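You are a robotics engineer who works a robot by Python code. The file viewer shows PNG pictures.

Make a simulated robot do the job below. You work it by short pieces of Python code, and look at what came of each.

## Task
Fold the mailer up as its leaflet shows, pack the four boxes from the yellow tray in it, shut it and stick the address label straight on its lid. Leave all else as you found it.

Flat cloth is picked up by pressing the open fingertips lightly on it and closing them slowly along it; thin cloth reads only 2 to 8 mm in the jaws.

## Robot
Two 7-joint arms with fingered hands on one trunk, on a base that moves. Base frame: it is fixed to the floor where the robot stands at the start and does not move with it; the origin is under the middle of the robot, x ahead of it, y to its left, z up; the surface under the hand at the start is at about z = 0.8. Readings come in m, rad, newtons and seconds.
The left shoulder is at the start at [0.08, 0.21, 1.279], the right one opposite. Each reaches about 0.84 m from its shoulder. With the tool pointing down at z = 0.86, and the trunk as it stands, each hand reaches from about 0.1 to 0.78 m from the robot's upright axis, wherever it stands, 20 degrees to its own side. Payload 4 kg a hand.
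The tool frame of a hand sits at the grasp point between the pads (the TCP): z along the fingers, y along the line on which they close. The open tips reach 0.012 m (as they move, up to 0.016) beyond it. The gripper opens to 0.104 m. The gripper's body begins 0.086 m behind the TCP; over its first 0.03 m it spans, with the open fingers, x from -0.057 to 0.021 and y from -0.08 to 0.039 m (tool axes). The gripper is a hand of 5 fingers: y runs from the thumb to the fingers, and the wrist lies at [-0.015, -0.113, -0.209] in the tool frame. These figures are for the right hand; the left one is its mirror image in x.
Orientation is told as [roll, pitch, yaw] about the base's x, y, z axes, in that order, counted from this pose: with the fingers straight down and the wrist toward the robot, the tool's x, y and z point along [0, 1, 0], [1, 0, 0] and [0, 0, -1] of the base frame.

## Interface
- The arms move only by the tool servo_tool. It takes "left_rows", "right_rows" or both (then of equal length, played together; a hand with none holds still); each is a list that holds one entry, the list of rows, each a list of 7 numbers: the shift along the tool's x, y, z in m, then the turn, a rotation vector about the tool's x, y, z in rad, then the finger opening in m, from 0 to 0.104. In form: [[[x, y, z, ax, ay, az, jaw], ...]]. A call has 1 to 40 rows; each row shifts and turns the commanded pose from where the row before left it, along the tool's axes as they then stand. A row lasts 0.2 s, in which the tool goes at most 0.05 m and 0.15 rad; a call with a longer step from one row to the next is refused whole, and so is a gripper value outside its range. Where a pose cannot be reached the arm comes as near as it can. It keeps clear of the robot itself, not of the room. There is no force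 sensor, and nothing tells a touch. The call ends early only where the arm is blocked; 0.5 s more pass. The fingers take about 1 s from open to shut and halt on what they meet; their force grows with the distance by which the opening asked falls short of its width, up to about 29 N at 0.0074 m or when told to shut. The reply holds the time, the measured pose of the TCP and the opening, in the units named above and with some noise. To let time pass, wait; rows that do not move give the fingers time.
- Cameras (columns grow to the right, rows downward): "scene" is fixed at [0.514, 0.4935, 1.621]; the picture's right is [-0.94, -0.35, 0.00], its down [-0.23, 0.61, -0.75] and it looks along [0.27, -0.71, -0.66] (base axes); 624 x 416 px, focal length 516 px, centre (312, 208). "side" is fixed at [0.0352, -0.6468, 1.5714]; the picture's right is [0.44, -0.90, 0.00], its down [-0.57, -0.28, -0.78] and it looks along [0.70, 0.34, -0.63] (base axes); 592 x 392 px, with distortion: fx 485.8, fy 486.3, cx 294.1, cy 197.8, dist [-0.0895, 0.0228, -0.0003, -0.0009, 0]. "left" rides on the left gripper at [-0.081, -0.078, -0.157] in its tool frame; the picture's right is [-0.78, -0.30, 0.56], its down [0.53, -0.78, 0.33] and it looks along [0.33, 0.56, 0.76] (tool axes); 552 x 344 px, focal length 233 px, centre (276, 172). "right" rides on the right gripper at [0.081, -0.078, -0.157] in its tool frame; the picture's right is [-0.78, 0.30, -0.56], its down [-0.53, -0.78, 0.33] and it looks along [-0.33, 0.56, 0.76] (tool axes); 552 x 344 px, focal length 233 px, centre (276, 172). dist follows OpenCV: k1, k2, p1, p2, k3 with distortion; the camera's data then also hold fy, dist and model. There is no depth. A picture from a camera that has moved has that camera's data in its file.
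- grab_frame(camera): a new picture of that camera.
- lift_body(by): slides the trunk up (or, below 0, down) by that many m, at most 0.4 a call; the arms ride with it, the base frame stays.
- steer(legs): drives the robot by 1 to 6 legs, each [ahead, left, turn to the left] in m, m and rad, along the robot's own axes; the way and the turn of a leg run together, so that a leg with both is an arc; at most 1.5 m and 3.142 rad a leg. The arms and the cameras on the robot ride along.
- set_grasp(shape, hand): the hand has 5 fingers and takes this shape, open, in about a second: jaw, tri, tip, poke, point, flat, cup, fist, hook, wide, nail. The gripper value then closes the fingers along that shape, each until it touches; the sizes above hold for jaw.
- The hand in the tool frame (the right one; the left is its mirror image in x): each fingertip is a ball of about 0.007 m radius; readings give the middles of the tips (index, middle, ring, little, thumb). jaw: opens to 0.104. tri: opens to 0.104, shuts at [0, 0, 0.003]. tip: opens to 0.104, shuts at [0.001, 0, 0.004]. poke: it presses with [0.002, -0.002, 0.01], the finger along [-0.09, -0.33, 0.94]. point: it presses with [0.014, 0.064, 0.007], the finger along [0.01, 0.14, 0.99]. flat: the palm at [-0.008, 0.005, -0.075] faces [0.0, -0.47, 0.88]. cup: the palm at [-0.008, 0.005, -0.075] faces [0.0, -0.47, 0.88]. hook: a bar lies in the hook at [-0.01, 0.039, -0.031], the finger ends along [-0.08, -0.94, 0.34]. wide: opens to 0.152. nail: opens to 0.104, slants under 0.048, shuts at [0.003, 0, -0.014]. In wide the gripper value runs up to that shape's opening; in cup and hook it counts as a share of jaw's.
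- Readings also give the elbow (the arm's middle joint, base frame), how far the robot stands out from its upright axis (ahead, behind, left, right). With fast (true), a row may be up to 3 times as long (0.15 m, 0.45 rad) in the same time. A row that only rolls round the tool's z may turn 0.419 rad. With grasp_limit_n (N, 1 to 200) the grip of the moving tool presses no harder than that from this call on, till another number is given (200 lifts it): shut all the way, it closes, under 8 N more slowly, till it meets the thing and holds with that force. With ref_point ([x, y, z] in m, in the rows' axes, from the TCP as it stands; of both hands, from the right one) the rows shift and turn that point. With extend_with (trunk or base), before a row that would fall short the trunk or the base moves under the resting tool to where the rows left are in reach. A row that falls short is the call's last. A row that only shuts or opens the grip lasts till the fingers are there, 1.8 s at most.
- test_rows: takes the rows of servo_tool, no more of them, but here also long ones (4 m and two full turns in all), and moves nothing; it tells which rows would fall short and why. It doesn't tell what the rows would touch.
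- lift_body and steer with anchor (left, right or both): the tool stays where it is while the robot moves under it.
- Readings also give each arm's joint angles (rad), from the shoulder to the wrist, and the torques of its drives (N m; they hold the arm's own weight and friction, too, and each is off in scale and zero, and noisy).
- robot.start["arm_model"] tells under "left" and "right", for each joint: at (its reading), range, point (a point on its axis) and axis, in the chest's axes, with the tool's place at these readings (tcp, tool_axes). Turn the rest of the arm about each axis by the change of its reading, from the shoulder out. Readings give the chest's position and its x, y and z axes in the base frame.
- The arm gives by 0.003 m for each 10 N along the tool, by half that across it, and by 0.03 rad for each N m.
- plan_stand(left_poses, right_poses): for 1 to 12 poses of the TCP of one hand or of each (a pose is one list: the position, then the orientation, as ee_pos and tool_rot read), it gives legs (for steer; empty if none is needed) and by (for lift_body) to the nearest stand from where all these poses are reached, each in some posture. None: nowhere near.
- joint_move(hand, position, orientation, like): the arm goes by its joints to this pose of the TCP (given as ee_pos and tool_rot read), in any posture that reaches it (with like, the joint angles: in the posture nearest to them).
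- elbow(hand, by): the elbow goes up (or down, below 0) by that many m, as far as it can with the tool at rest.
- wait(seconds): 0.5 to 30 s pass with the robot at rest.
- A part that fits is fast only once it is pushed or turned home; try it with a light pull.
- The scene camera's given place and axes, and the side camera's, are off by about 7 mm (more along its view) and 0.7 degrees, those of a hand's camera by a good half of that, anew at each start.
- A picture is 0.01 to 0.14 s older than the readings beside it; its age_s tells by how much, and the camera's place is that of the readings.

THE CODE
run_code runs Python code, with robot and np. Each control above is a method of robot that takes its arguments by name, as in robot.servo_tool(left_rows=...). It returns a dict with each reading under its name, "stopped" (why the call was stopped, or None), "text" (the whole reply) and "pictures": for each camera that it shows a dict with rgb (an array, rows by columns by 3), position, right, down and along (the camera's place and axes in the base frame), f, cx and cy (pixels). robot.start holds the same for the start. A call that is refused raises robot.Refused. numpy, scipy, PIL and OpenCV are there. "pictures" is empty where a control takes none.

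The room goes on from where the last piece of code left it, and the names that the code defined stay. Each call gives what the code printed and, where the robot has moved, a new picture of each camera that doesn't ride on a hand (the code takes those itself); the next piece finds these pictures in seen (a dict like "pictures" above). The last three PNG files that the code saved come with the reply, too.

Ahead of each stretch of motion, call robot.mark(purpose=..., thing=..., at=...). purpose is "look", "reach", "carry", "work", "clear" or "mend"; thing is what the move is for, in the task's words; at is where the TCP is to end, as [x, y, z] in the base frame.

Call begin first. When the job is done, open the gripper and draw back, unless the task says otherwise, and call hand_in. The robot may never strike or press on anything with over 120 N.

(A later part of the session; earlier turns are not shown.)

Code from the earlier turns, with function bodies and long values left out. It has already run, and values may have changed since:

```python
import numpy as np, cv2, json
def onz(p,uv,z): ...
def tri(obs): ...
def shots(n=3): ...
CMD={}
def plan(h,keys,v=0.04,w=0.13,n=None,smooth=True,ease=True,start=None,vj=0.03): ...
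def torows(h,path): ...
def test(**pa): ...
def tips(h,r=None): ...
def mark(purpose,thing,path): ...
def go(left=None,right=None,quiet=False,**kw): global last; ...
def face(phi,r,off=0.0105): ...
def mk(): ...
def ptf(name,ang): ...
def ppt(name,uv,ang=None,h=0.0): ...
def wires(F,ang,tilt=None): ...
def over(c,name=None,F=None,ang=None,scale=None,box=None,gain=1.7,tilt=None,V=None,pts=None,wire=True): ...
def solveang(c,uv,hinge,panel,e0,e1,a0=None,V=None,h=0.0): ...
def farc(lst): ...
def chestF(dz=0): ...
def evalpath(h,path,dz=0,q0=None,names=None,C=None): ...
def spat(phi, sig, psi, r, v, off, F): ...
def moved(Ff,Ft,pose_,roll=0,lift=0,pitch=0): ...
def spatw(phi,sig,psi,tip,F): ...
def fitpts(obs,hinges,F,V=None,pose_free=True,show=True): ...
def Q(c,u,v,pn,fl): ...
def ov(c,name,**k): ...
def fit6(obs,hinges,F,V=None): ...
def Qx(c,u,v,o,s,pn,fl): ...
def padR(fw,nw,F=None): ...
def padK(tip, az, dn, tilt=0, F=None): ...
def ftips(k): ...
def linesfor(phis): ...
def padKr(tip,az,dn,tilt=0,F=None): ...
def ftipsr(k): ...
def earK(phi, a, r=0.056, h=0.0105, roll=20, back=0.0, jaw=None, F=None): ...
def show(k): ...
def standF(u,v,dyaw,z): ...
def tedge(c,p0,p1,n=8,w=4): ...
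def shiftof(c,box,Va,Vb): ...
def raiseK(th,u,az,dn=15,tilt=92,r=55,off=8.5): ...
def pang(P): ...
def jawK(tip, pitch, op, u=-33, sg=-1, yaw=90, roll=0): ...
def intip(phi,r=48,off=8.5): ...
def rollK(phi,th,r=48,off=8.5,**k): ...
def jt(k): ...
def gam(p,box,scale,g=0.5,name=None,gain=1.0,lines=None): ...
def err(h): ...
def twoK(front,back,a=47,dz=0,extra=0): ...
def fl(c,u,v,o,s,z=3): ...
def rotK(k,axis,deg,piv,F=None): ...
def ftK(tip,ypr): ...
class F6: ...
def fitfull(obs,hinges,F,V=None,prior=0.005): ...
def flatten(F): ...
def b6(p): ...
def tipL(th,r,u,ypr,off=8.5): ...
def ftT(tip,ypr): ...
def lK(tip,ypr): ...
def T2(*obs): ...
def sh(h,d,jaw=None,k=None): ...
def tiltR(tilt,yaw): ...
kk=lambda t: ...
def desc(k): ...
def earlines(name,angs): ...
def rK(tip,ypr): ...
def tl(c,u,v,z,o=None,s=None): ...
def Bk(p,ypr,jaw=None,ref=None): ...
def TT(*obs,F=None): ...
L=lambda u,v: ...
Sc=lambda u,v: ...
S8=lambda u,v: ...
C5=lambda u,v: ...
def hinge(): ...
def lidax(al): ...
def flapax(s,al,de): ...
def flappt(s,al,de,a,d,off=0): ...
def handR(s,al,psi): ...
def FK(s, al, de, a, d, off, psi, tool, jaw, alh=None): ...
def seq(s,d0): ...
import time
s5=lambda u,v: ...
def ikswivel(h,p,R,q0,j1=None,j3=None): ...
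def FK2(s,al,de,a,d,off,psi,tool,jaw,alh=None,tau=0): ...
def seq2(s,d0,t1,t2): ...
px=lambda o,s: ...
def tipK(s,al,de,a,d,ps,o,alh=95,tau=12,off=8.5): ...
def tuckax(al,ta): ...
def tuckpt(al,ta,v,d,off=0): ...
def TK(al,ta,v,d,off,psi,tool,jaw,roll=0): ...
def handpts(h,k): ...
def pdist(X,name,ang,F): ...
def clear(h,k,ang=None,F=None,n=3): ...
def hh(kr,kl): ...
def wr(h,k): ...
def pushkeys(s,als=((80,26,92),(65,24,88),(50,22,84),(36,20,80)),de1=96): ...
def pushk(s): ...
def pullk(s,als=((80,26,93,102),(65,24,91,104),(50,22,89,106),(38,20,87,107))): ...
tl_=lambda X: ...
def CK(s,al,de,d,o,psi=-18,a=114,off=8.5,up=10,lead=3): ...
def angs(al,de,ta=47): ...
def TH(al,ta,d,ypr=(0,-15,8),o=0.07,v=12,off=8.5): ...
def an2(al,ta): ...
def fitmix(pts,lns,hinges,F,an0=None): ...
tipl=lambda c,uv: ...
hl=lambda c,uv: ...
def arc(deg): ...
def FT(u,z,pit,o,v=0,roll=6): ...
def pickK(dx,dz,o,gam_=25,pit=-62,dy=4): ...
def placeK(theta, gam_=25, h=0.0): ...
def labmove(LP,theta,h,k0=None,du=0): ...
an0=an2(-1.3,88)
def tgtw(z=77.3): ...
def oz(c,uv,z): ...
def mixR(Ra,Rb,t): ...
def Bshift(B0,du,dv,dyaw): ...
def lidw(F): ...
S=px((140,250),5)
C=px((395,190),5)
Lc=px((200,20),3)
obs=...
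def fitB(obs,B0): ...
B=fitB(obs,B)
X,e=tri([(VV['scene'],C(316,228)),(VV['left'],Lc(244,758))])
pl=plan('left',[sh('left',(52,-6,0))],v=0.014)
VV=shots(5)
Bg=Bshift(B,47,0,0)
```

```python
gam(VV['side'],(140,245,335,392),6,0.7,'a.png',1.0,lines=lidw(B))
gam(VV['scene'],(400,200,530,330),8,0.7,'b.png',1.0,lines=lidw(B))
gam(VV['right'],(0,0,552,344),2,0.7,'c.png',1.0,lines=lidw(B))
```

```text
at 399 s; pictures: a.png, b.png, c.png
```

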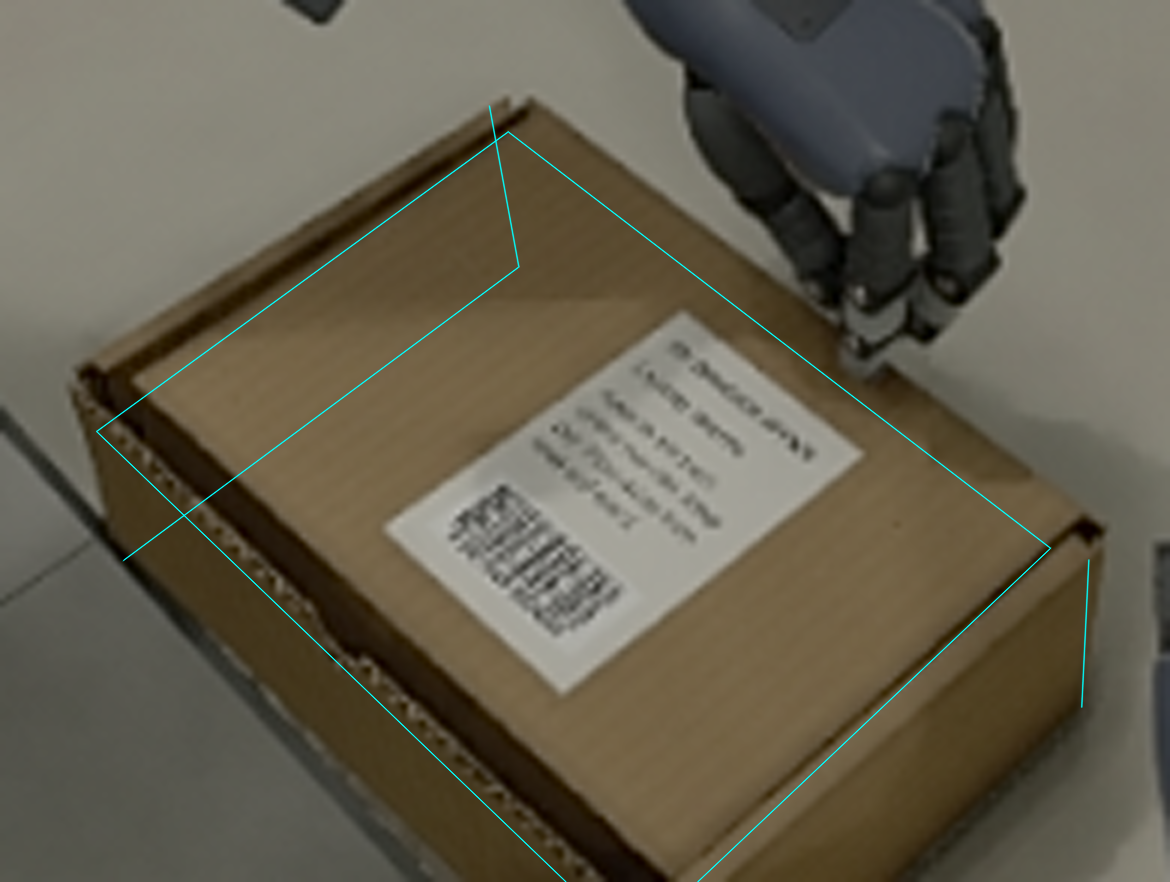

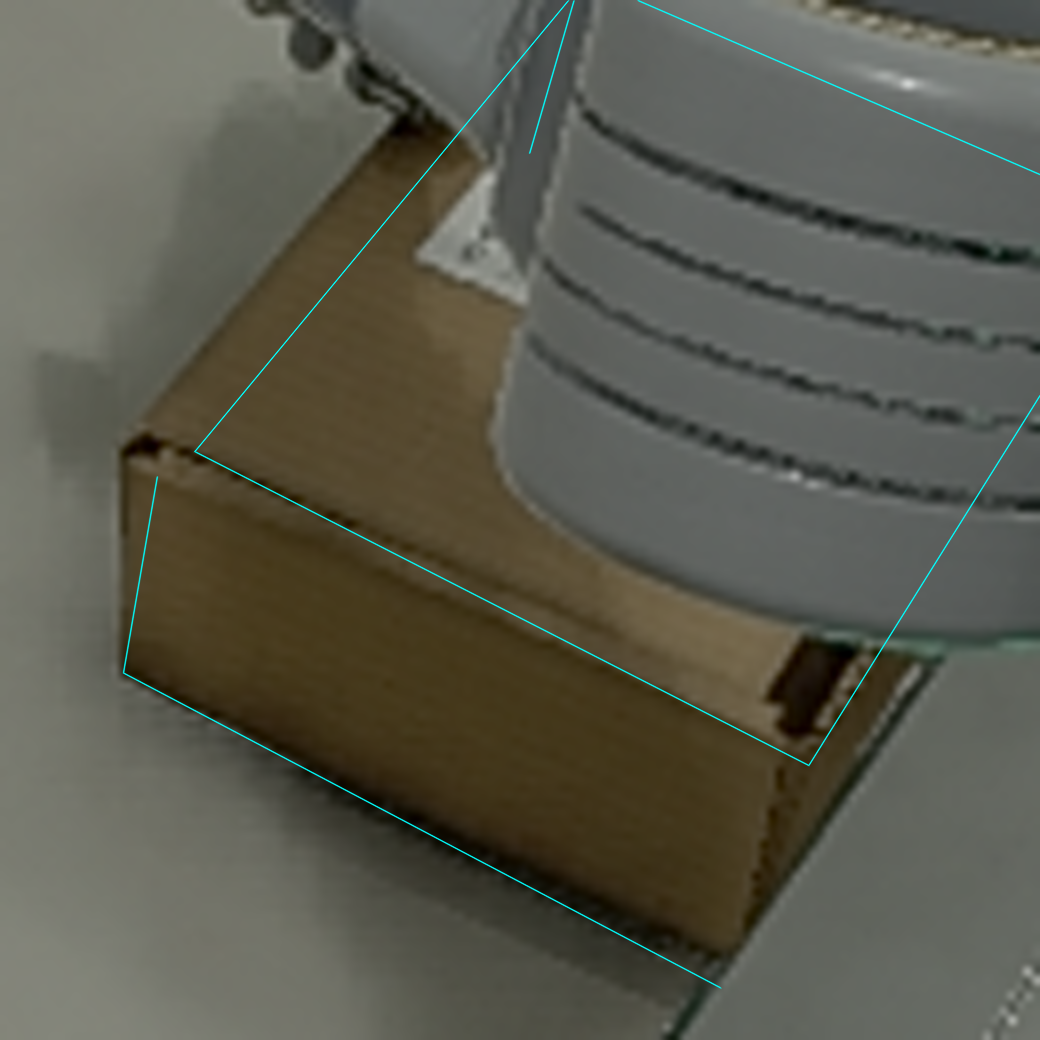

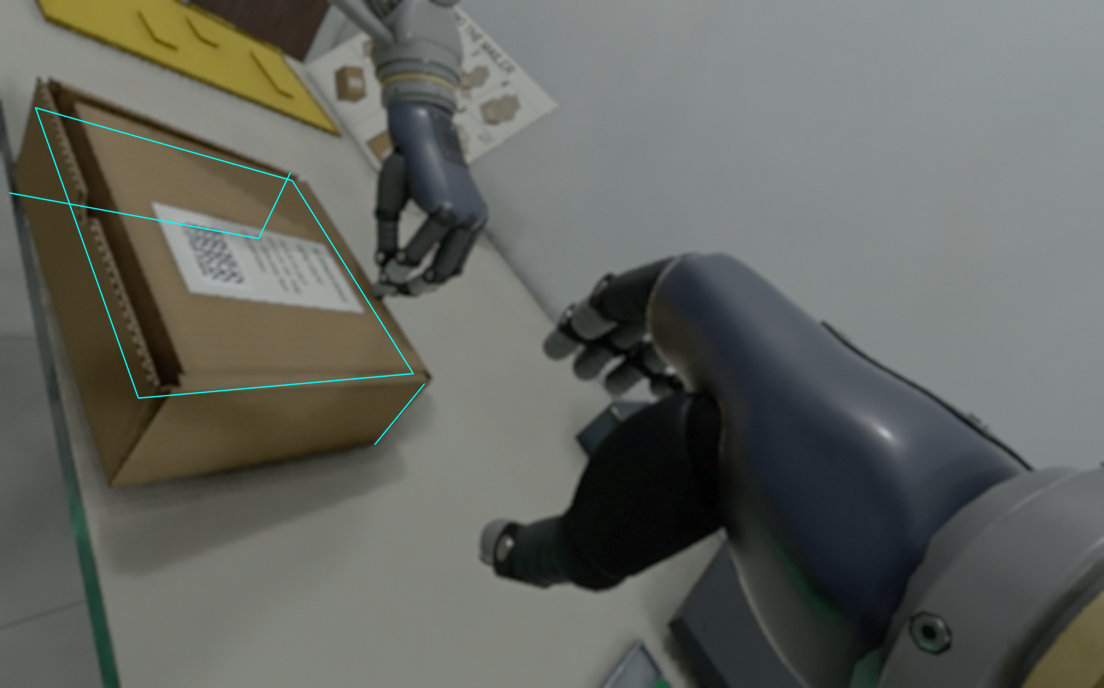

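```python
pl=plan('left',[sh('left',(-9,1,0.3)),sh('left',(-19,2,1.5))],v=0.005)
print(len(pl))
mark('mend','mailer: let its front down again',pl); go(left=pl)
print(np.round([B.l(t)*1000 for t in tips('left')],1))
time.sleep(0.6)
VV=shots(5)
gam(VV['side'],(140,245,335,392),6,0.7,'a.png',1.0,lines=lidw(B))
gam(VV['right'],(0,20,260,270),4,0.7,'b.png',1.0,lines=lidw(B))
gam(VV['left'],(200,20,552,344),3,0.8,'c.png',1.0)
```

```text
5
t 400.1 chest z 1.1755
left tcp [ 79.  -27.3  88.6] ypr [-81.8 -10.3   0.3] err [ 3.2 -1.5  3.9] [-0.3 -0.4  0.2] gap 0.0001 q [ 0.49  1.64 -2.04  1.33 -0.51  0.58  1.93] tau [-0.34, 6.91, 2.43, 1.47, -0.03, 0.3, 0.11]
right tcp [ -11.  -240.3  192.8] ypr [ 43.  -30.1  -0.1] err [1.2 0.3 2.8] [ 0.1 -0.1 -0.1] gap 0.0689 q [ 1.6   1.33 -1.67  2.03 -1.16  0.55  2.4 ] tau [-0.51, 8.53, 5.19, 1.63, 0.38, -0.88, 0.04]
[[ 73.1 -31.7  85.4]
 [ 89.  -28.   86.3]
 [106.1 -27.5  88.9]
 [121.6 -24.5 101.9]
 [ 79.9 -29.3  89. ]]
at 400 s; pictures: scene, side, a.png, b.png, c.png
```

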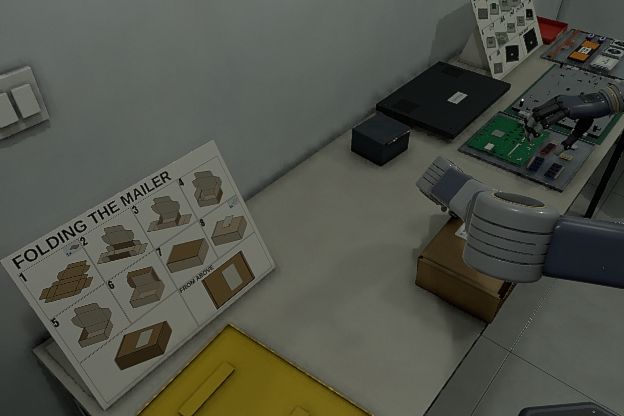

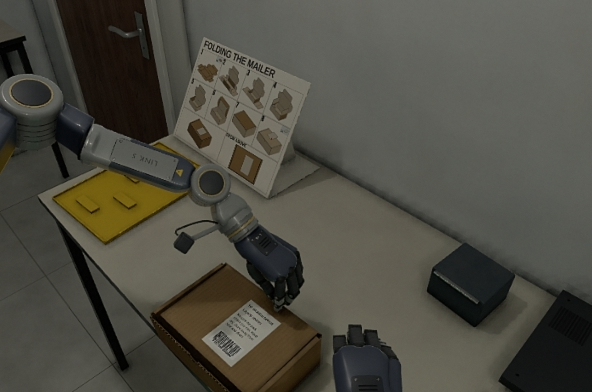

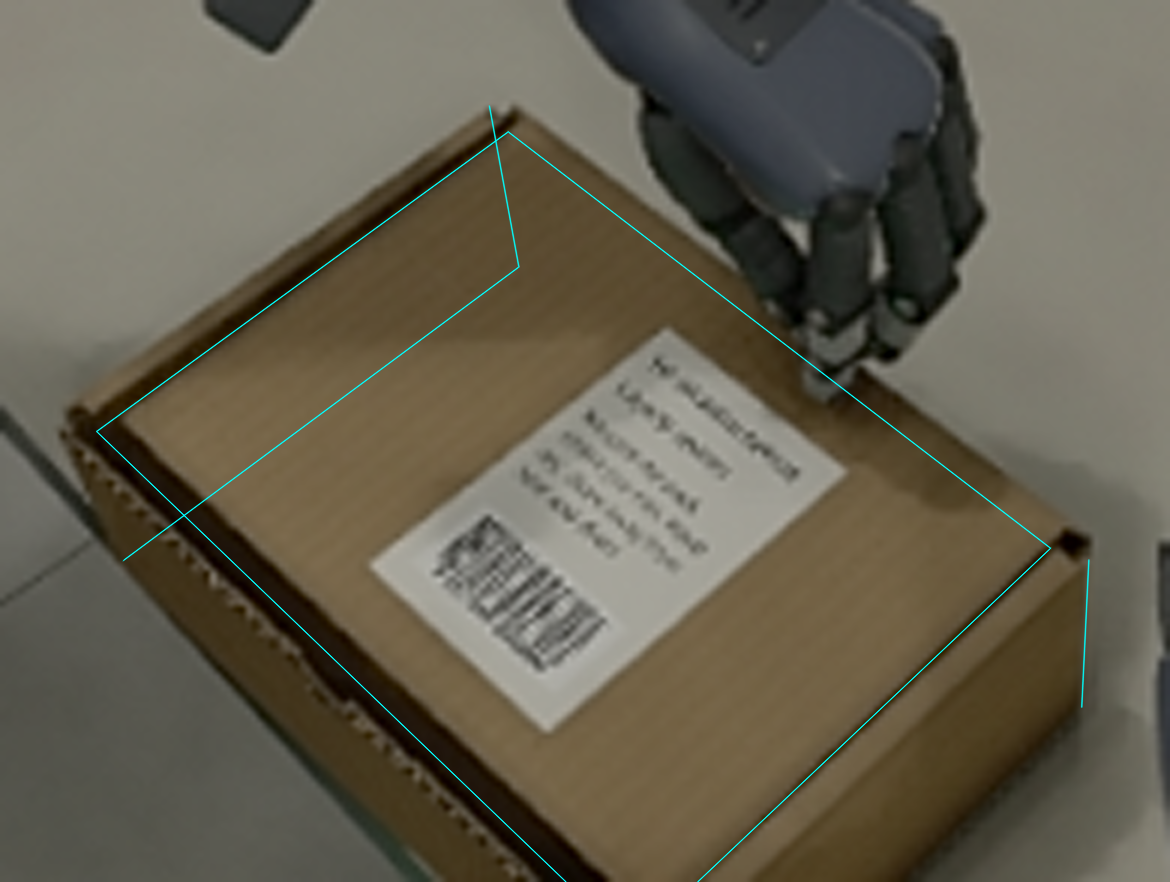

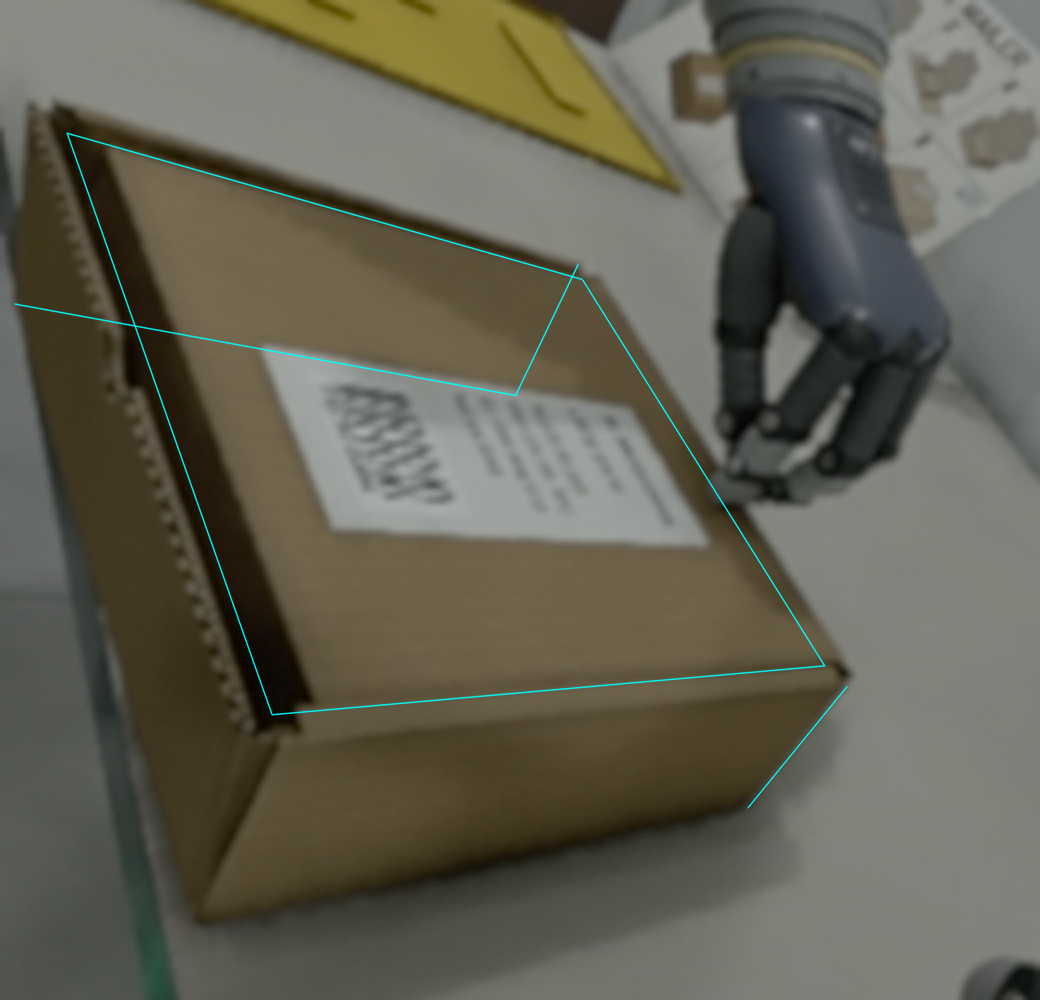

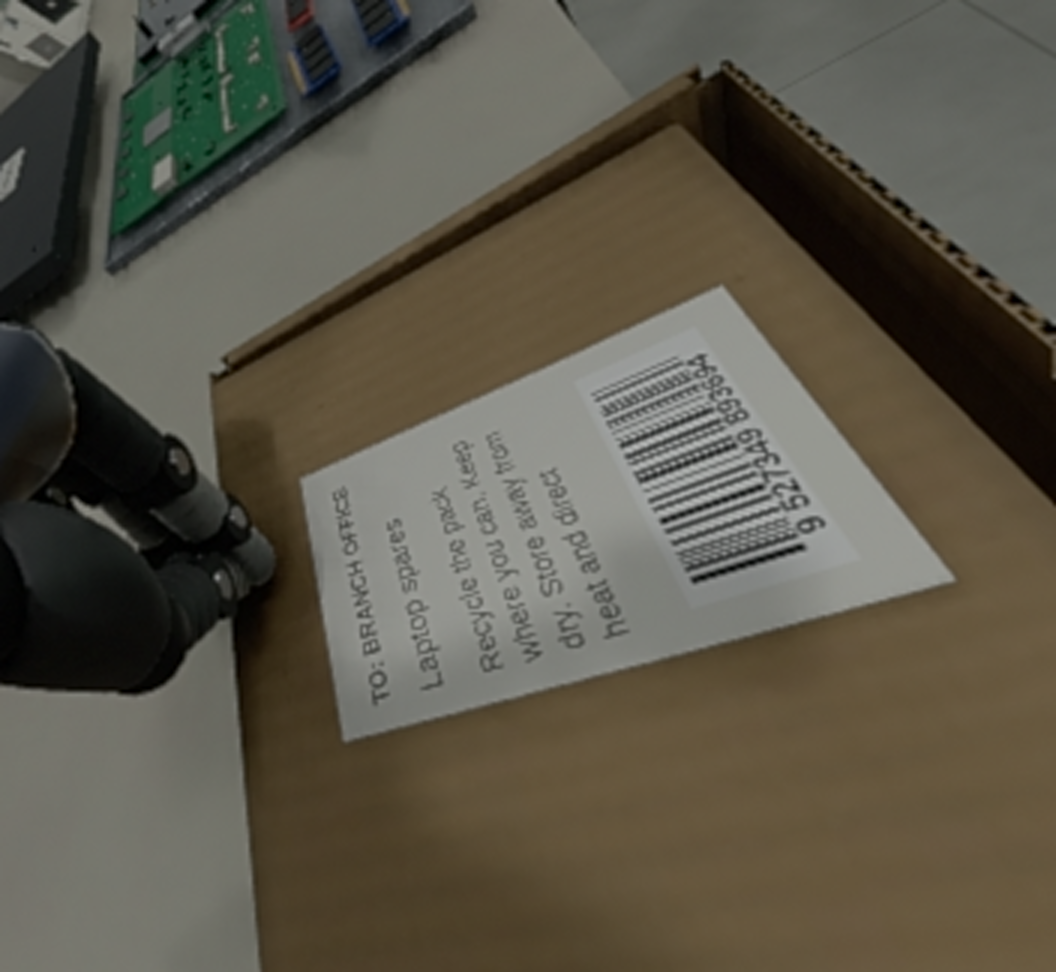

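```python
S=px((140,245),6); Rr=px((0,20),4); Lc=px((200,20),3)
def t3(nm,*o):
    X,e=tri([(VV[c],uv) for c,uv in o]); print(nm,np.round(B.l(X)*1000,1),np.round(np.array(e)*1000,1))
t3('lid back L',('side',S(516,108)),('right',Rr(596,275)))
t3('lid back R',('side',S(1072,529)),('right',Rr(838,660)),('left',Lc(211,377)))
t3('lid front L',('side',S(118,415)),('right',Rr(108,152)))
t3('lid front R',('right',Rr(315,700)),('left',Lc(680,126)))
t3('front top L',('side',S(62,430)),('right',Rr(30,105)))
t3('front top R',('right',Rr(250,733)),('left',Lc(725,63)))
t3('side top RF',('right',Rr(281,738)),('left',Lc(694,67)))
t3('label far L',('side',S(668,326)),('right',Rr(632,408)),('left',Lc(343,741)))
t3('label far R',('side',S(847,470)),('right',Rr(708,547)),('left',Lc(301,478)))
t3('label front L',('side',S(369,566)),('right',Rr(262,346)),('left',Lc(956,580)))
t3('label front R',('side',S(548,734)),('right',Rr(333,528)),('left',Lc(722,286)))
print('bottom RF',oz('right',Rr(198,922),0),'RB',oz('right',Rr(750,805),0),oz('side',S(1080,705),0),'LF',oz('side',S(115,560),0))
for yp in [(0,-45,0),(15,-45,0),(0,-35,0),(20,-35,0),(-15,-45,0)]:
    kpre=rK((-108,-35,100),yp); kin=rK((-102,-28,64),yp); kpush=rK((-40,-28,64),yp)
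    kmid=(B.w(np.array((-95,-130,160))/1000),mixR(CMD['right'][1],kin[1],0.6),0.02)
    pr=plan('right',[kmid,kpre,kin,kpush],v=0.035)
    print(yp,len(pr),clear('right',kin,an0),wr('right',kin)); test(right=pr)
```

```text
lid back L [ 84.9 118.5  78.7] [0. 0.]
lid back R [  84.5 -117.    78.3] [1.3 1.3 0.2]
lid front L [-72.2 117.7  69.5] [0.5 0.5]
lid front R [ -73.1 -112.8   72.7] [0.3 0.3]
front top L [-89.3 119.9  76.3] [0.2 0.2]
front top R [ -88.2 -122.5   75.6] [1. 1.]
side top RF [ -83.2 -125.9   77. ] [0.2 0.2]
label far L [57.9 18.5 78.3] [0.5 1.7 1.6]
label far R [ 57.  -57.3  77. ] [0.5 0.6 1.1]
label front L [-56.   19.6  75. ] [0.8 0.9 0.8]
label front R [-56.7 -56.3  74.1] [0.7 0.8 0.9]
bottom RF [ -81.1 -124.7    0. ] RB [  84.6 -126.1    0. ] [  83.2 -126.2   -0. ] LF [-84.  125.5   0. ]
(0, -45, 0) 12 [(5, 'front', 'mid'), (12, 'tuck', 'mid'), (13, 'lid', 'idx')] [-337.0, -49.0, 130.0]
right 12 right hand would fall short: row 3, 4, 5, 6, 7, 8, 9 (row 3: joint 1, 7 at its end (1 is at the shoulder); short by 0.018 m and 0.052 rad; another posture of the arm reaches the last pose; with extend_with the robot looks for a place from which the rows are in reach)
(15, -45, 0) 12 [(-2, 'front', 'rng'), (5, 'tuck', 'rng'), (6, 'lid', 'rng')] [-324.0, -109.0, 130.0]
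right 12 right hand would fall short: row 6, 7, 8, 9 (row 6: joint 3 at its end (1 is at the shoulder); short by 0.012 m and 0.035 rad; another posture of the arm reaches the last pose; with extend_with the robot looks for a place from which the rows are in reach)
(0, -35, 0) 12 [(4, 'front', 'idx'), (11, 'lid', 'idx'), (11, 'tuck', 'idx')] [-322.0, -49.0, 170.0]
right 12 right hand would fall short: row 4, 5, 6, 7, 8, 9, 10 (row 4: the arm would meet the robot's body; short by 0.007 m and 0.017 rad; another posture of the arm reaches the last pose; with extend_with the robot looks for a place from which the rows are in reach)
(20, -35, 0) 12 [(-5, 'front', 'rng'), (1, 'tuck', 'rng'), (3, 'lid', 'rng')] [-302.0, -123.0, 170.0]
right 12 every row is in reach
(-15, -45, 0) 13 [(5, 'front', 'idx'), (12, 'tuck', 'idx'), (13, 'lid', 'idx')] [-335.0, 13.0, 130.0]
right 13 right hand would fall short: row 4, 5, 6, 7, 8 (row 4: the arm would meet the robot's body; short by 0.01 m and 0.052 rad; another posture of the arm reaches the last pose; with extend_with the robot looks for a place from which the rows are in reach)
at 400 s; pictures: scene, side
```

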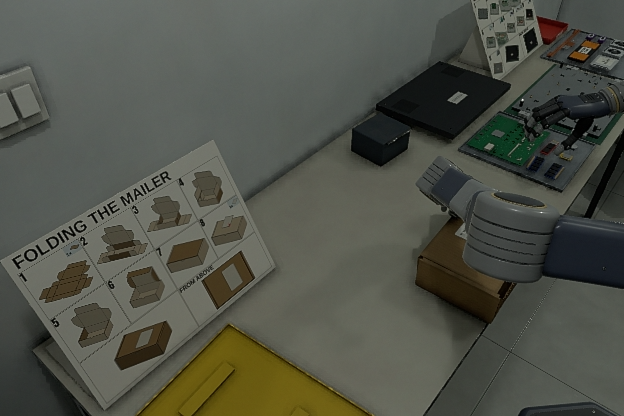

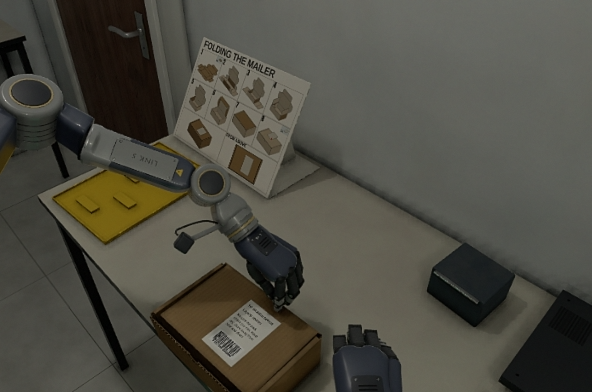

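```python
an1=dict(an0); an1['back']=87.5; an1['lid']=94.5
def foremost(h,k,sgn=1,zmax=77):
    X,r,n=handpts(h,k); P=B.l(X)*1000; out={}
    for p,rr,nn in zip(P,r,n):
        dz=p[2]-zmax
        if dz>=rr: continue
        e=sgn*p[0]+(rr if dz<=0 else np.sqrt(rr*rr-dz*dz))
        if e>out.get(nn,(-1e9,))[0]: out[nn]=(round(e,1),round(p[1]),round(p[2]))
    return sorted(out.items(),key=lambda a:-a[1][0])[:3]
for yp in [(20,-35,0),(20,-35,15),(20,-35,-15),(30,-35,15),(30,-35,-15),(35,-30,20),(35,-30,-20),(20,-25,0),(10,-25,0),(10,-15,0),(10,-35,15),(10,-35,-15)]:
    kpre=rK((-112,-40,100),yp); kin=rK((-108,-30,64),yp); kpush=rK((-40,-30,64),yp)
    kmid=(B.w(np.array((-95,-150,160))/1000),mixR(CMD['right'][1],kin[1],0.4),0.02)
    pr=plan('right',[kmid,kpre,kin,kpush],v=0.035)
    print(yp,foremost('right',kin),wr('right',kin),robot.test_rows(right_rows=[torows('right',pr)])['text'][:110])
```

```text
(20, -35, 0) [('rng', (np.float64(-90.3), -62, 68)), ('lit', (np.float64(-91.1), -79, 80)), ('mid', (np.float64(-94.3), -45, 77))] [-308.0, -125.0, 170.0] every row is in reach
right fingertips at the last pose, as now bent (base frame): [[0.427, -0.344, 0.885], [0
(20, -35, 15) [('lit', (np.float64(-80.9), -81, 79)), ('rng', (np.float64(-84.0), -63, 72)), ('mid', (np.float64(-91.2), -46, 73))] [-283.0, -174.0, 159.0] right hand would fall short: row 9 (row 9: joint 3 at its end (1 is at the shoulder); short by 0.022 m and 0.0
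(20, -35, -15) [('rng', (np.float64(-95.7), -62, 75)), ('mid', (np.float64(-97.3), -46, 68)), ('idx', (np.float64(-100.5), -30, 64))] [-326.0, -72.0, 168.0] right hand would fall short: row 4, 5, 6, 7, 8, 9 (row 4: joint 1, 7 at its end (1 is at the shoulder); short 
(30, -35, 15) [('lit', (np.float64(-72.4), -77, 79)), ('rng', (np.float64(-78.6), -59, 72)), ('mid', (np.float64(-88.5), -44, 73))] [-255.0, -202.0, 159.0] every row is in reach
right fingertips at the last pose, as now bent (base frame): [[0.426, -0.339, 0.884], [0
(30, -35, -15) [('rng', (np.float64(-90.2), -61, 75)), ('mid', (np.float64(-94.5), -45, 68)), ('idx', (np.float64(-100.5), -30, 64))] [-315.0, -110.0, 168.0] right hand would fall short: row 4, 5, 6, 7, 8, 9 (row 4: joint 1, 7 at its end (1 is at the shoulder); short 
(35, -30, 20) [('lit', (np.float64(-64.7), -72, 75)), ('rng', (np.float64(-71.6), -58, 81)), ('mid', (np.float64(-85.7), -43, 71))] [-219.0, -221.0, 171.0] every row is in reach
right fingertips at the last pose, as now bent (base frame): [[0.427, -0.336, 0.882], [0
(35, -30, -20) [('rng', (np.float64(-88.6), -59, 78)), ('mid', (np.float64(-93.7), -45, 69)), ('idx', (np.float64(-100.5), -30, 64))] [-309.0, -106.0, 184.0] right hand would fall short: row 5, 6, 7, 8, 9 (row 5: joint 1, 7 at its end (1 is at the shoulder); short by 
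(20, -25, 0) [('rng', (np.float64(-87.7), -61, 80)), ('lit', (np.float64(-88.9), -78, 81)), ('mid', (np.float64(-92.3), -45, 76))] [-288.0, -118.0, 206.0] every row is in reach
right fingertips at the last pose, as now bent (base frame): [[0.429, -0.344, 0.879], [0
(10, -25, 0) [('rng', (np.float64(-93.4), -63, 80)), ('mid', (np.float64(-95.0), -46, 76)), ('lit', (np.float64(-97.4), -79, 81))] [-300.0, -85.0, 206.0] right hand would fall short: row 4, 5, 6, 7, 8, 9 (row 4: joint 1, 7 at its end (1 is at the shoulder); short 
(10, -15, 0) [('rng', (np.float64(-90.5), -63, 79)), ('mid', (np.float64(-92.9), -45, 76)), ('lit', (np.float64(-94.8), -79, 81))] [-273.0, -80.0, 239.0] right hand would fall short: row 5, 6, 7, 8 (row 5: the arm would meet the robot's body; short by 0.01 m and 0
(10, -35, 15) [('rng', (np.float64(-89.9), -65, 72)), ('lit', (np.float64(-90.1), -83, 79)), ('mid', (np.float64(-94.1), -48, 73))] [-305.0, -141.0, 159.0] right hand would fall short: row 9 (row 9: joint 3 at its end (1 is at the shoulder); short by 0.006 m and 0.0
(10, -35, -15) [('mid', (np.float64(-100.1), -47, 68)), ('idx', (np.float64(-100.2), -26, 76)), ('rng', (np.float64(-101.3), -62, 75))] [-330.0, -34.0, 168.0] right hand would fall short: row 5, 6, 7, 8 (row 5: the arm would meet the robot's body; short by 0.033 m and
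at 400 s; pictures: scene, side
```

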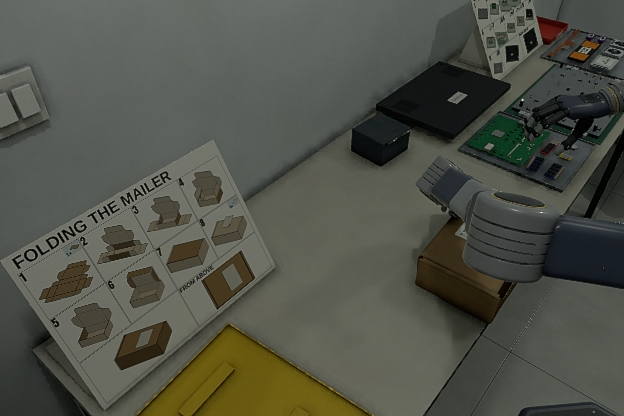

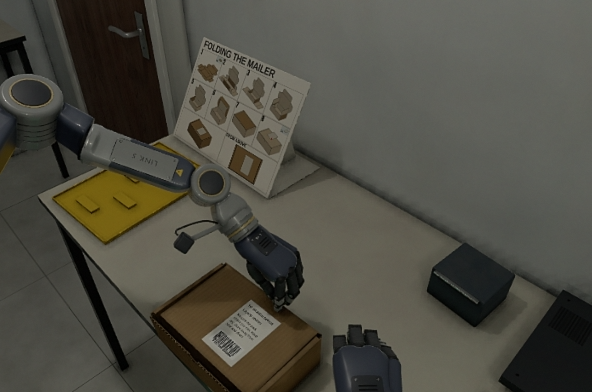

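```python
YL=(-85,-10,0)
for yp in [(22,-35,0),(25,-35,3),(28,-33,5)]:
  for v0 in (-22,-30):
    kin=rK((-108,v0,62),yp); f=foremost('right',kin)[0][1][0]; u0=-108+(-95-f)
    kin=rK((u0,v0,62),yp); kpre=rK((u0-4,v0-14,92),yp); kpush=rK((u0+75,v0,62),yp)
    kmid=(B.w(np.array((-95,-150,150))/1000),mixR(CMD['right'][1],kin[1],0.4),0.03)
    pr=plan('right',[kmid,kpre,kin],v=0.035); pp=plan('right',[kpush],v=0.008,start=pr[-1])
    print(yp,v0,round(u0),foremost('right',kin),min(clear('right',k,an1)[0] for k in pr),robot.test_rows(right_rows=[torows('right',pr+pp)])['text'][:110].split('\n')[0])
kl=lK((102,-50,63),YL); print(foremost('left',kl,-1,79))
pl=plan('left',[lK((80,-34,92),YL),lK((101,-46,90),YL),kl],v=0.015); test(left=pl)
print([clear('left',k,an1)[0][0] for k in pl])
```

```text
(22, -35, 0) -22 -114 [('rng', (np.float64(-95.0), -54, 78)), ('lit', (np.float64(-95.2), -70, 78)), ('mid', (np.float64(-100.1), -37, 75))] (5, 'front', 'rng') every row is in reach
(22, -35, 0) -30 -114 [('rng', (np.float64(-95.0), -62, 78)), ('lit', (np.float64(-95.2), -78, 78)), ('mid', (np.float64(-100.1), -45, 75))] (5, 'front', 'rng') every row is in reach
(25, -35, 3) -22 -118 [('lit', (np.float64(-95.0), -70, 76)), ('rng', (np.float64(-96.1), -53, 76)), ('mid', (np.float64(-102.7), -37, 74))] (5, 'front', 'lit') every row is in reach
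(25, -35, 3) -30 -118 [('lit', (np.float64(-95.0), -78, 76)), ('rng', (np.float64(-96.1), -61, 76)), ('mid', (np.float64(-102.7), -45, 74))] (5, 'front', 'lit') right hand would fall short: row 8, 9, 10 (row 8: joint 3 at its end (1 is at the shoulder); short by 0.02 m a
(28, -33, 5) -22 -122 [('lit', (np.float64(-95.0), -68, 74)), ('rng', (np.float64(-97.2), -52, 75)), ('mid', (np.float64(-105.0), -36, 73))] (5, 'front', 'lit') every row is in reach
(28, -33, 5) -30 -122 [('lit', (np.float64(-95.0), -76, 74)), ('rng', (np.float64(-97.2), -60, 75)), ('mid', (np.float64(-105.0), -44, 73))] (5, 'front', 'lit') right hand would fall short: row 9 (row 9: joint 3 at its end (1 is at the shoulder); short by 0.029 m and 0.0
[('idx', (np.float64(-94.0), -56, 74)), ('th', (np.float64(-97.9), -26, 83)), ('mid', (np.float64(-111.4), -54, 74))]
left 6 every row is in reach
[2, 6, 11, 9, 8, 8]
at 400 s; pictures: scene, side
```

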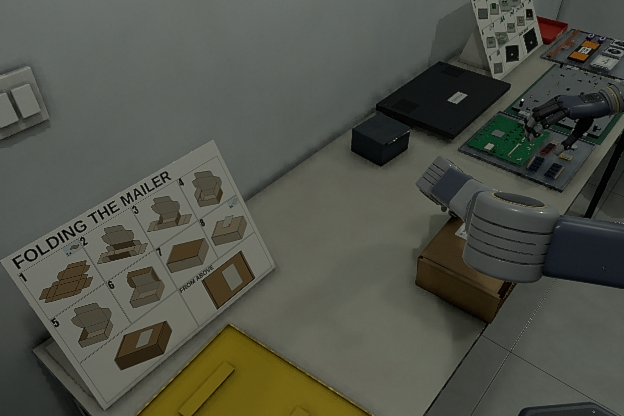

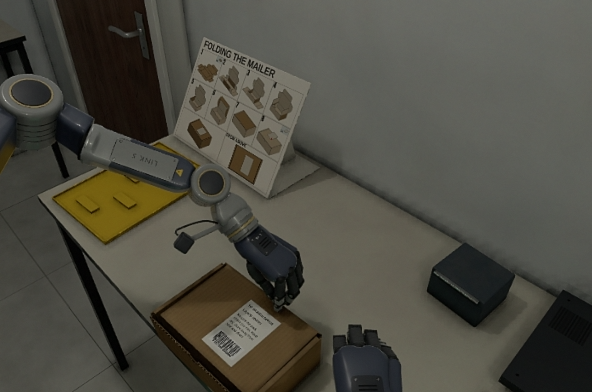

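```python
yp=(22,-35,0); v0=-22; u0=-115
kin=rK((u0,v0,62),yp); kpre=rK((u0-5,v0-14,92),yp)
kmid=(B.w(np.array((-95,-150,150))/1000),mixR(CMD['right'][1],kin[1],0.4),0.03)
pr=plan('right',[kmid,kpre,kin],v=0.033)
pl=plan('left',[lK((75,-32,93),YL),lK((100,-45,91),YL),kl],v=0.015,n=len(pr))
print(len(pr),len(pl),[clear('left',k,an1)[0][0] for k in pl],[clear('right',k,an1)[0][0] for k in pr],min(hh(a,b) for a,b in zip(pr,pl)))
t1=robot.test_rows(left_rows=[torows('left',pl)],right_rows=[torows('right',pr)])['text']; print(t1[:200])
if 'short' not in t1:
    mark('mend','mailer: square its front and back walls',pr); go(left=pl,right=pr)
    time.sleep(0.6)
    VV=shots(3)
    gam(VV['side'],(140,245,335,392),6,0.7,'a.png',1.0)
    gam(VV['right'],(0,0,552,344),2,0.7,'b.png',1.0)
    gam(VV['left'],(100,20,552,344),2,0.8,'c.png',1.0)
    print(np.round([B.l(t)*1000 for t in tips('left')],1));print(np.round([B.l(t)*1000 for t in tips('right')],1))
```

```text
10 10 [0, 6, 6, 8, 10, 11, 9, 8, 8, 8] [136, 119, 96, 73, 53, 44, 38, 24, 9, 5] (152, 'idx', 'cam')
every row is in reach
left fingertips at the last pose, as now bent (base frame): [[0.526, -0.404, 0.862], [0.543, -0.407, 0.863], [0.559, -0.412, 0.866], [0.575, -0.415, 0.878], [0.534, -0.404, 0.866
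t 404.4 chest z 1.1781
left tcp [109.  -42.9  65.1] ypr [-84.8  -9.6   0.1] err [ 1.7 -0.9 -0.6] [ 0.4 -0.   0.2] gap 0.0001 q [ 0.37  1.54 -2.02  1.09 -0.51  0.71  1.83] tau [0.3, 9.23, 4.68, -0.02, 0.58, -0.34, 0.0]
right tcp [-118.1  -30.2   61.1] ypr [ 22.3 -35.    0.1] err [ 2.1  0.4 -0.2] [0.  0.  0.3] gap 0.0004 q [ 0.88  0.8  -2.57  2.17 -0.87 -1.34  1.61] tau [-0.2, 4.79, 2.45, 5.56, -1.4, -0.1, 0.07]
[[102.8 -46.8  61.9]
 [118.9 -44.   62.7]
 [136.  -44.5  65.2]
 [151.7 -42.5  78.1]
 [109.8 -44.9  65.5]]
[[-114.8  -22.6   60.9]
 [-110.1  -38.2   61.1]
 [-104.5  -55.    63.6]
 [-103.9  -71.    74.2]
 [-120.4  -29.6   57.1]]
at 404 s; pictures: scene, side, a.png, b.png, c.png
```

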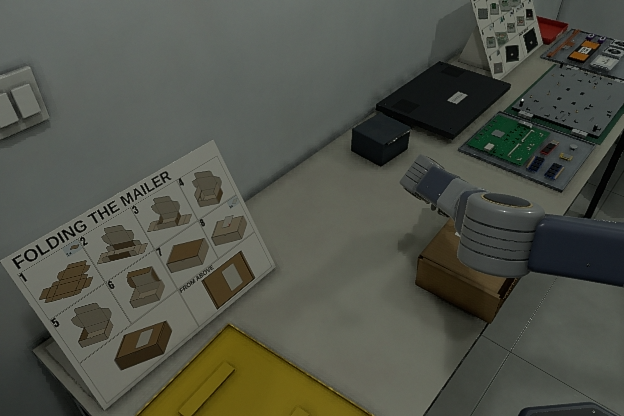

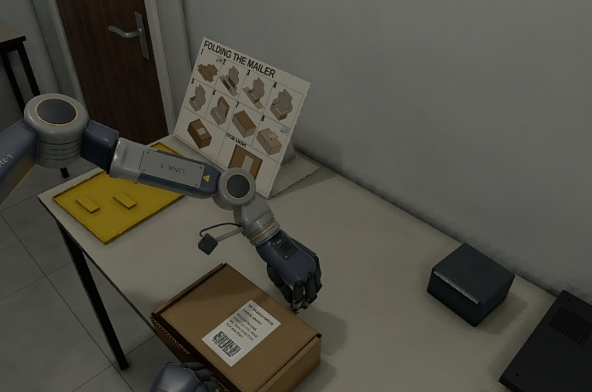

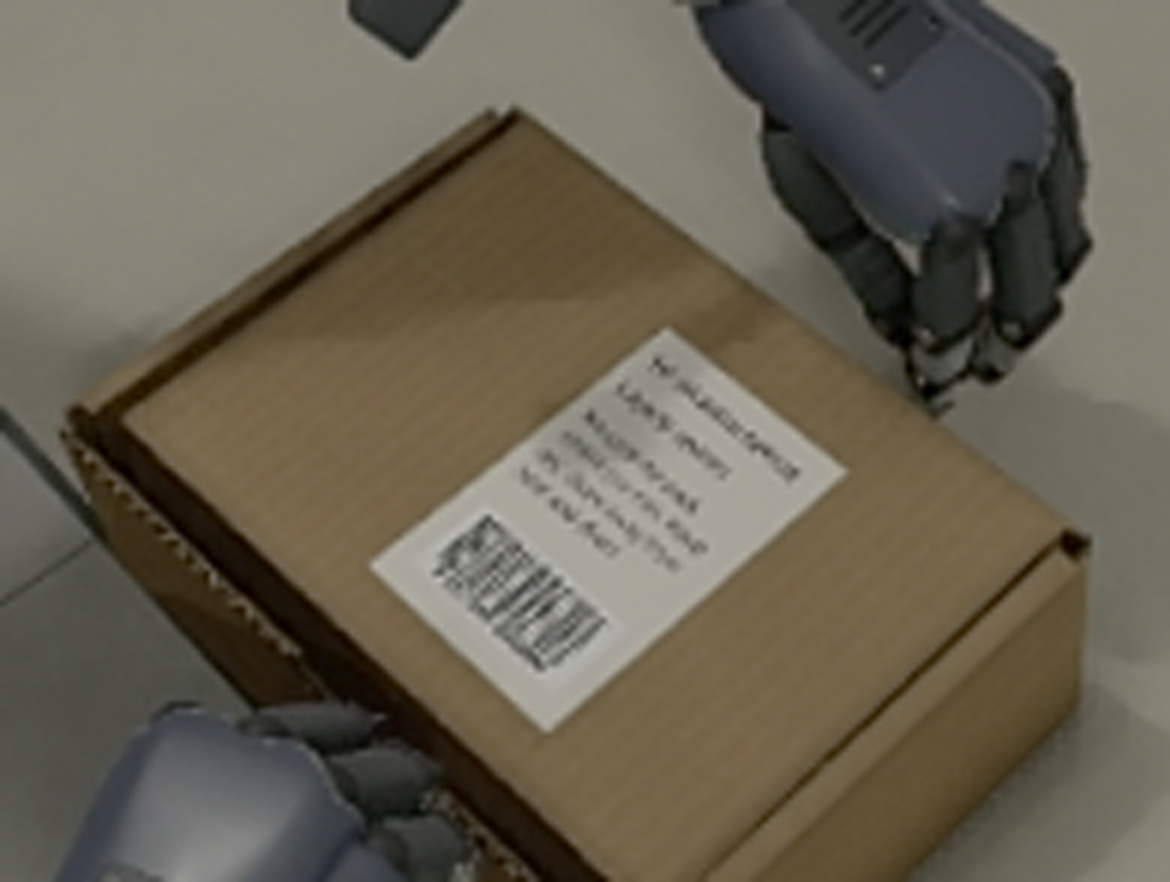

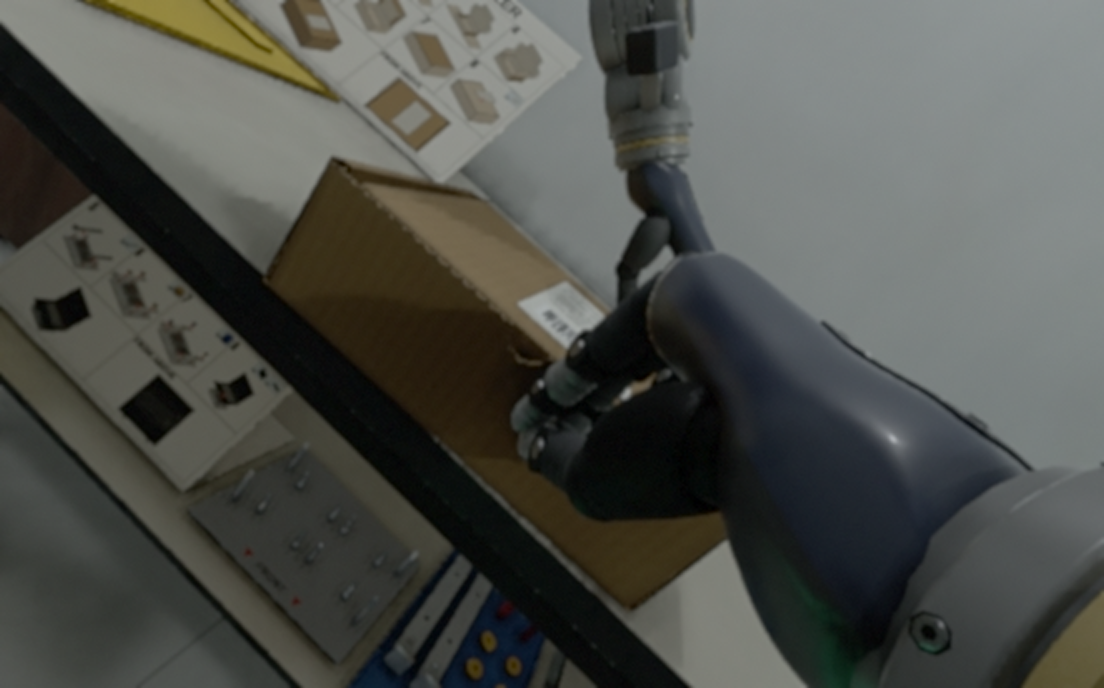

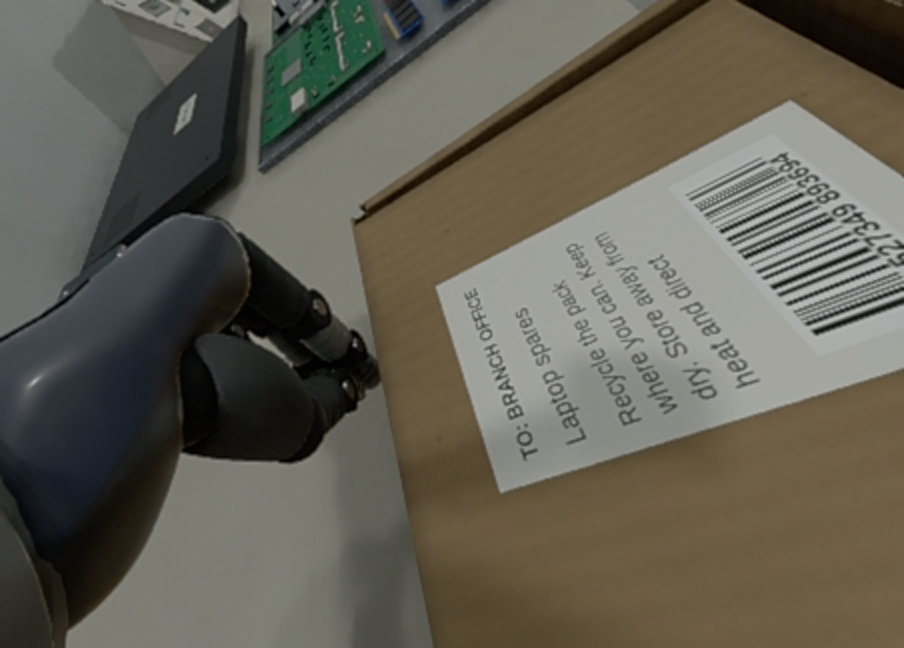

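```python
pr=plan('right',[sh('right',(24,0,0))],v=0.006); pl=plan('left',[sh('left',(-7,0,0))],v=0.006,n=len(pr))
t1=robot.test_rows(left_rows=[torows('left',pl)],right_rows=[torows('right',pr)])['text']; print(t1[:100])
def look3():
    global VV
    time.sleep(0.6)
    VV=shots(3)
    gam(VV['side'],(140,235,345,392),6,0.7,'a.png',1.0)
    gam(VV['scene'],(390,190,530,330),7,0.7,'b.png',1.0)
    gam(VV['left'],(100,20,552,344),2,0.8,'c.png',1.0)
    print(np.round([B.l(t)*1000 for t in tips('left')],1).tolist());print(np.round([B.l(t)*1000 for t in tips('right')],1).tolist())
if 'short' not in t1:
    mark('mend','mailer: square its front and back walls',pr); go(left=pl,right=pr); look3()
```

```text
every row is in reach
left fingertips at the last pose, as now bent (base frame): [[0.519, -0.402, 0
t 405.7 chest z 1.1767
left tcp [103.  -42.   65.2] ypr [-84.7  -9.9   0.1] err [ 2.7 -0.1 -0.5] [ 0.2 -0.1  0.4] gap 0.0001 q [ 0.38  1.54 -2.02  1.12 -0.51  0.68  1.84] tau [-0.34, 7.71, 4.14, 3.16, 0.67, 0.8, 0.14]
right tcp [-97.9 -28.   64.7] ypr [ 22.3 -35.2  -0.1] err [-1.7  2.6  3.4] [ 0.  -0.2  0.3] gap 0.0004 q [ 0.87  0.82 -2.48  2.15 -0.81 -1.27  1.59] tau [0.56, 5.92, 4.09, 3.08, -1.25, -0.56, -0.01]
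[[96.9, -46.0, 62.0], [113.0, -43.1, 62.8], [130.1, -43.5, 65.3], [145.8, -41.4, 78.3], [103.8, -44.0, 65.6]]
[[-94.5, -20.4, 64.5], [-91.3, -35.8, 64.4], [-87.1, -52.5, 65.7], [-83.7, -68.7, 77.9], [-100.1, -27.4, 60.7]]
at 406 s; pictures: scene, side, a.png, b.png, c.png
```

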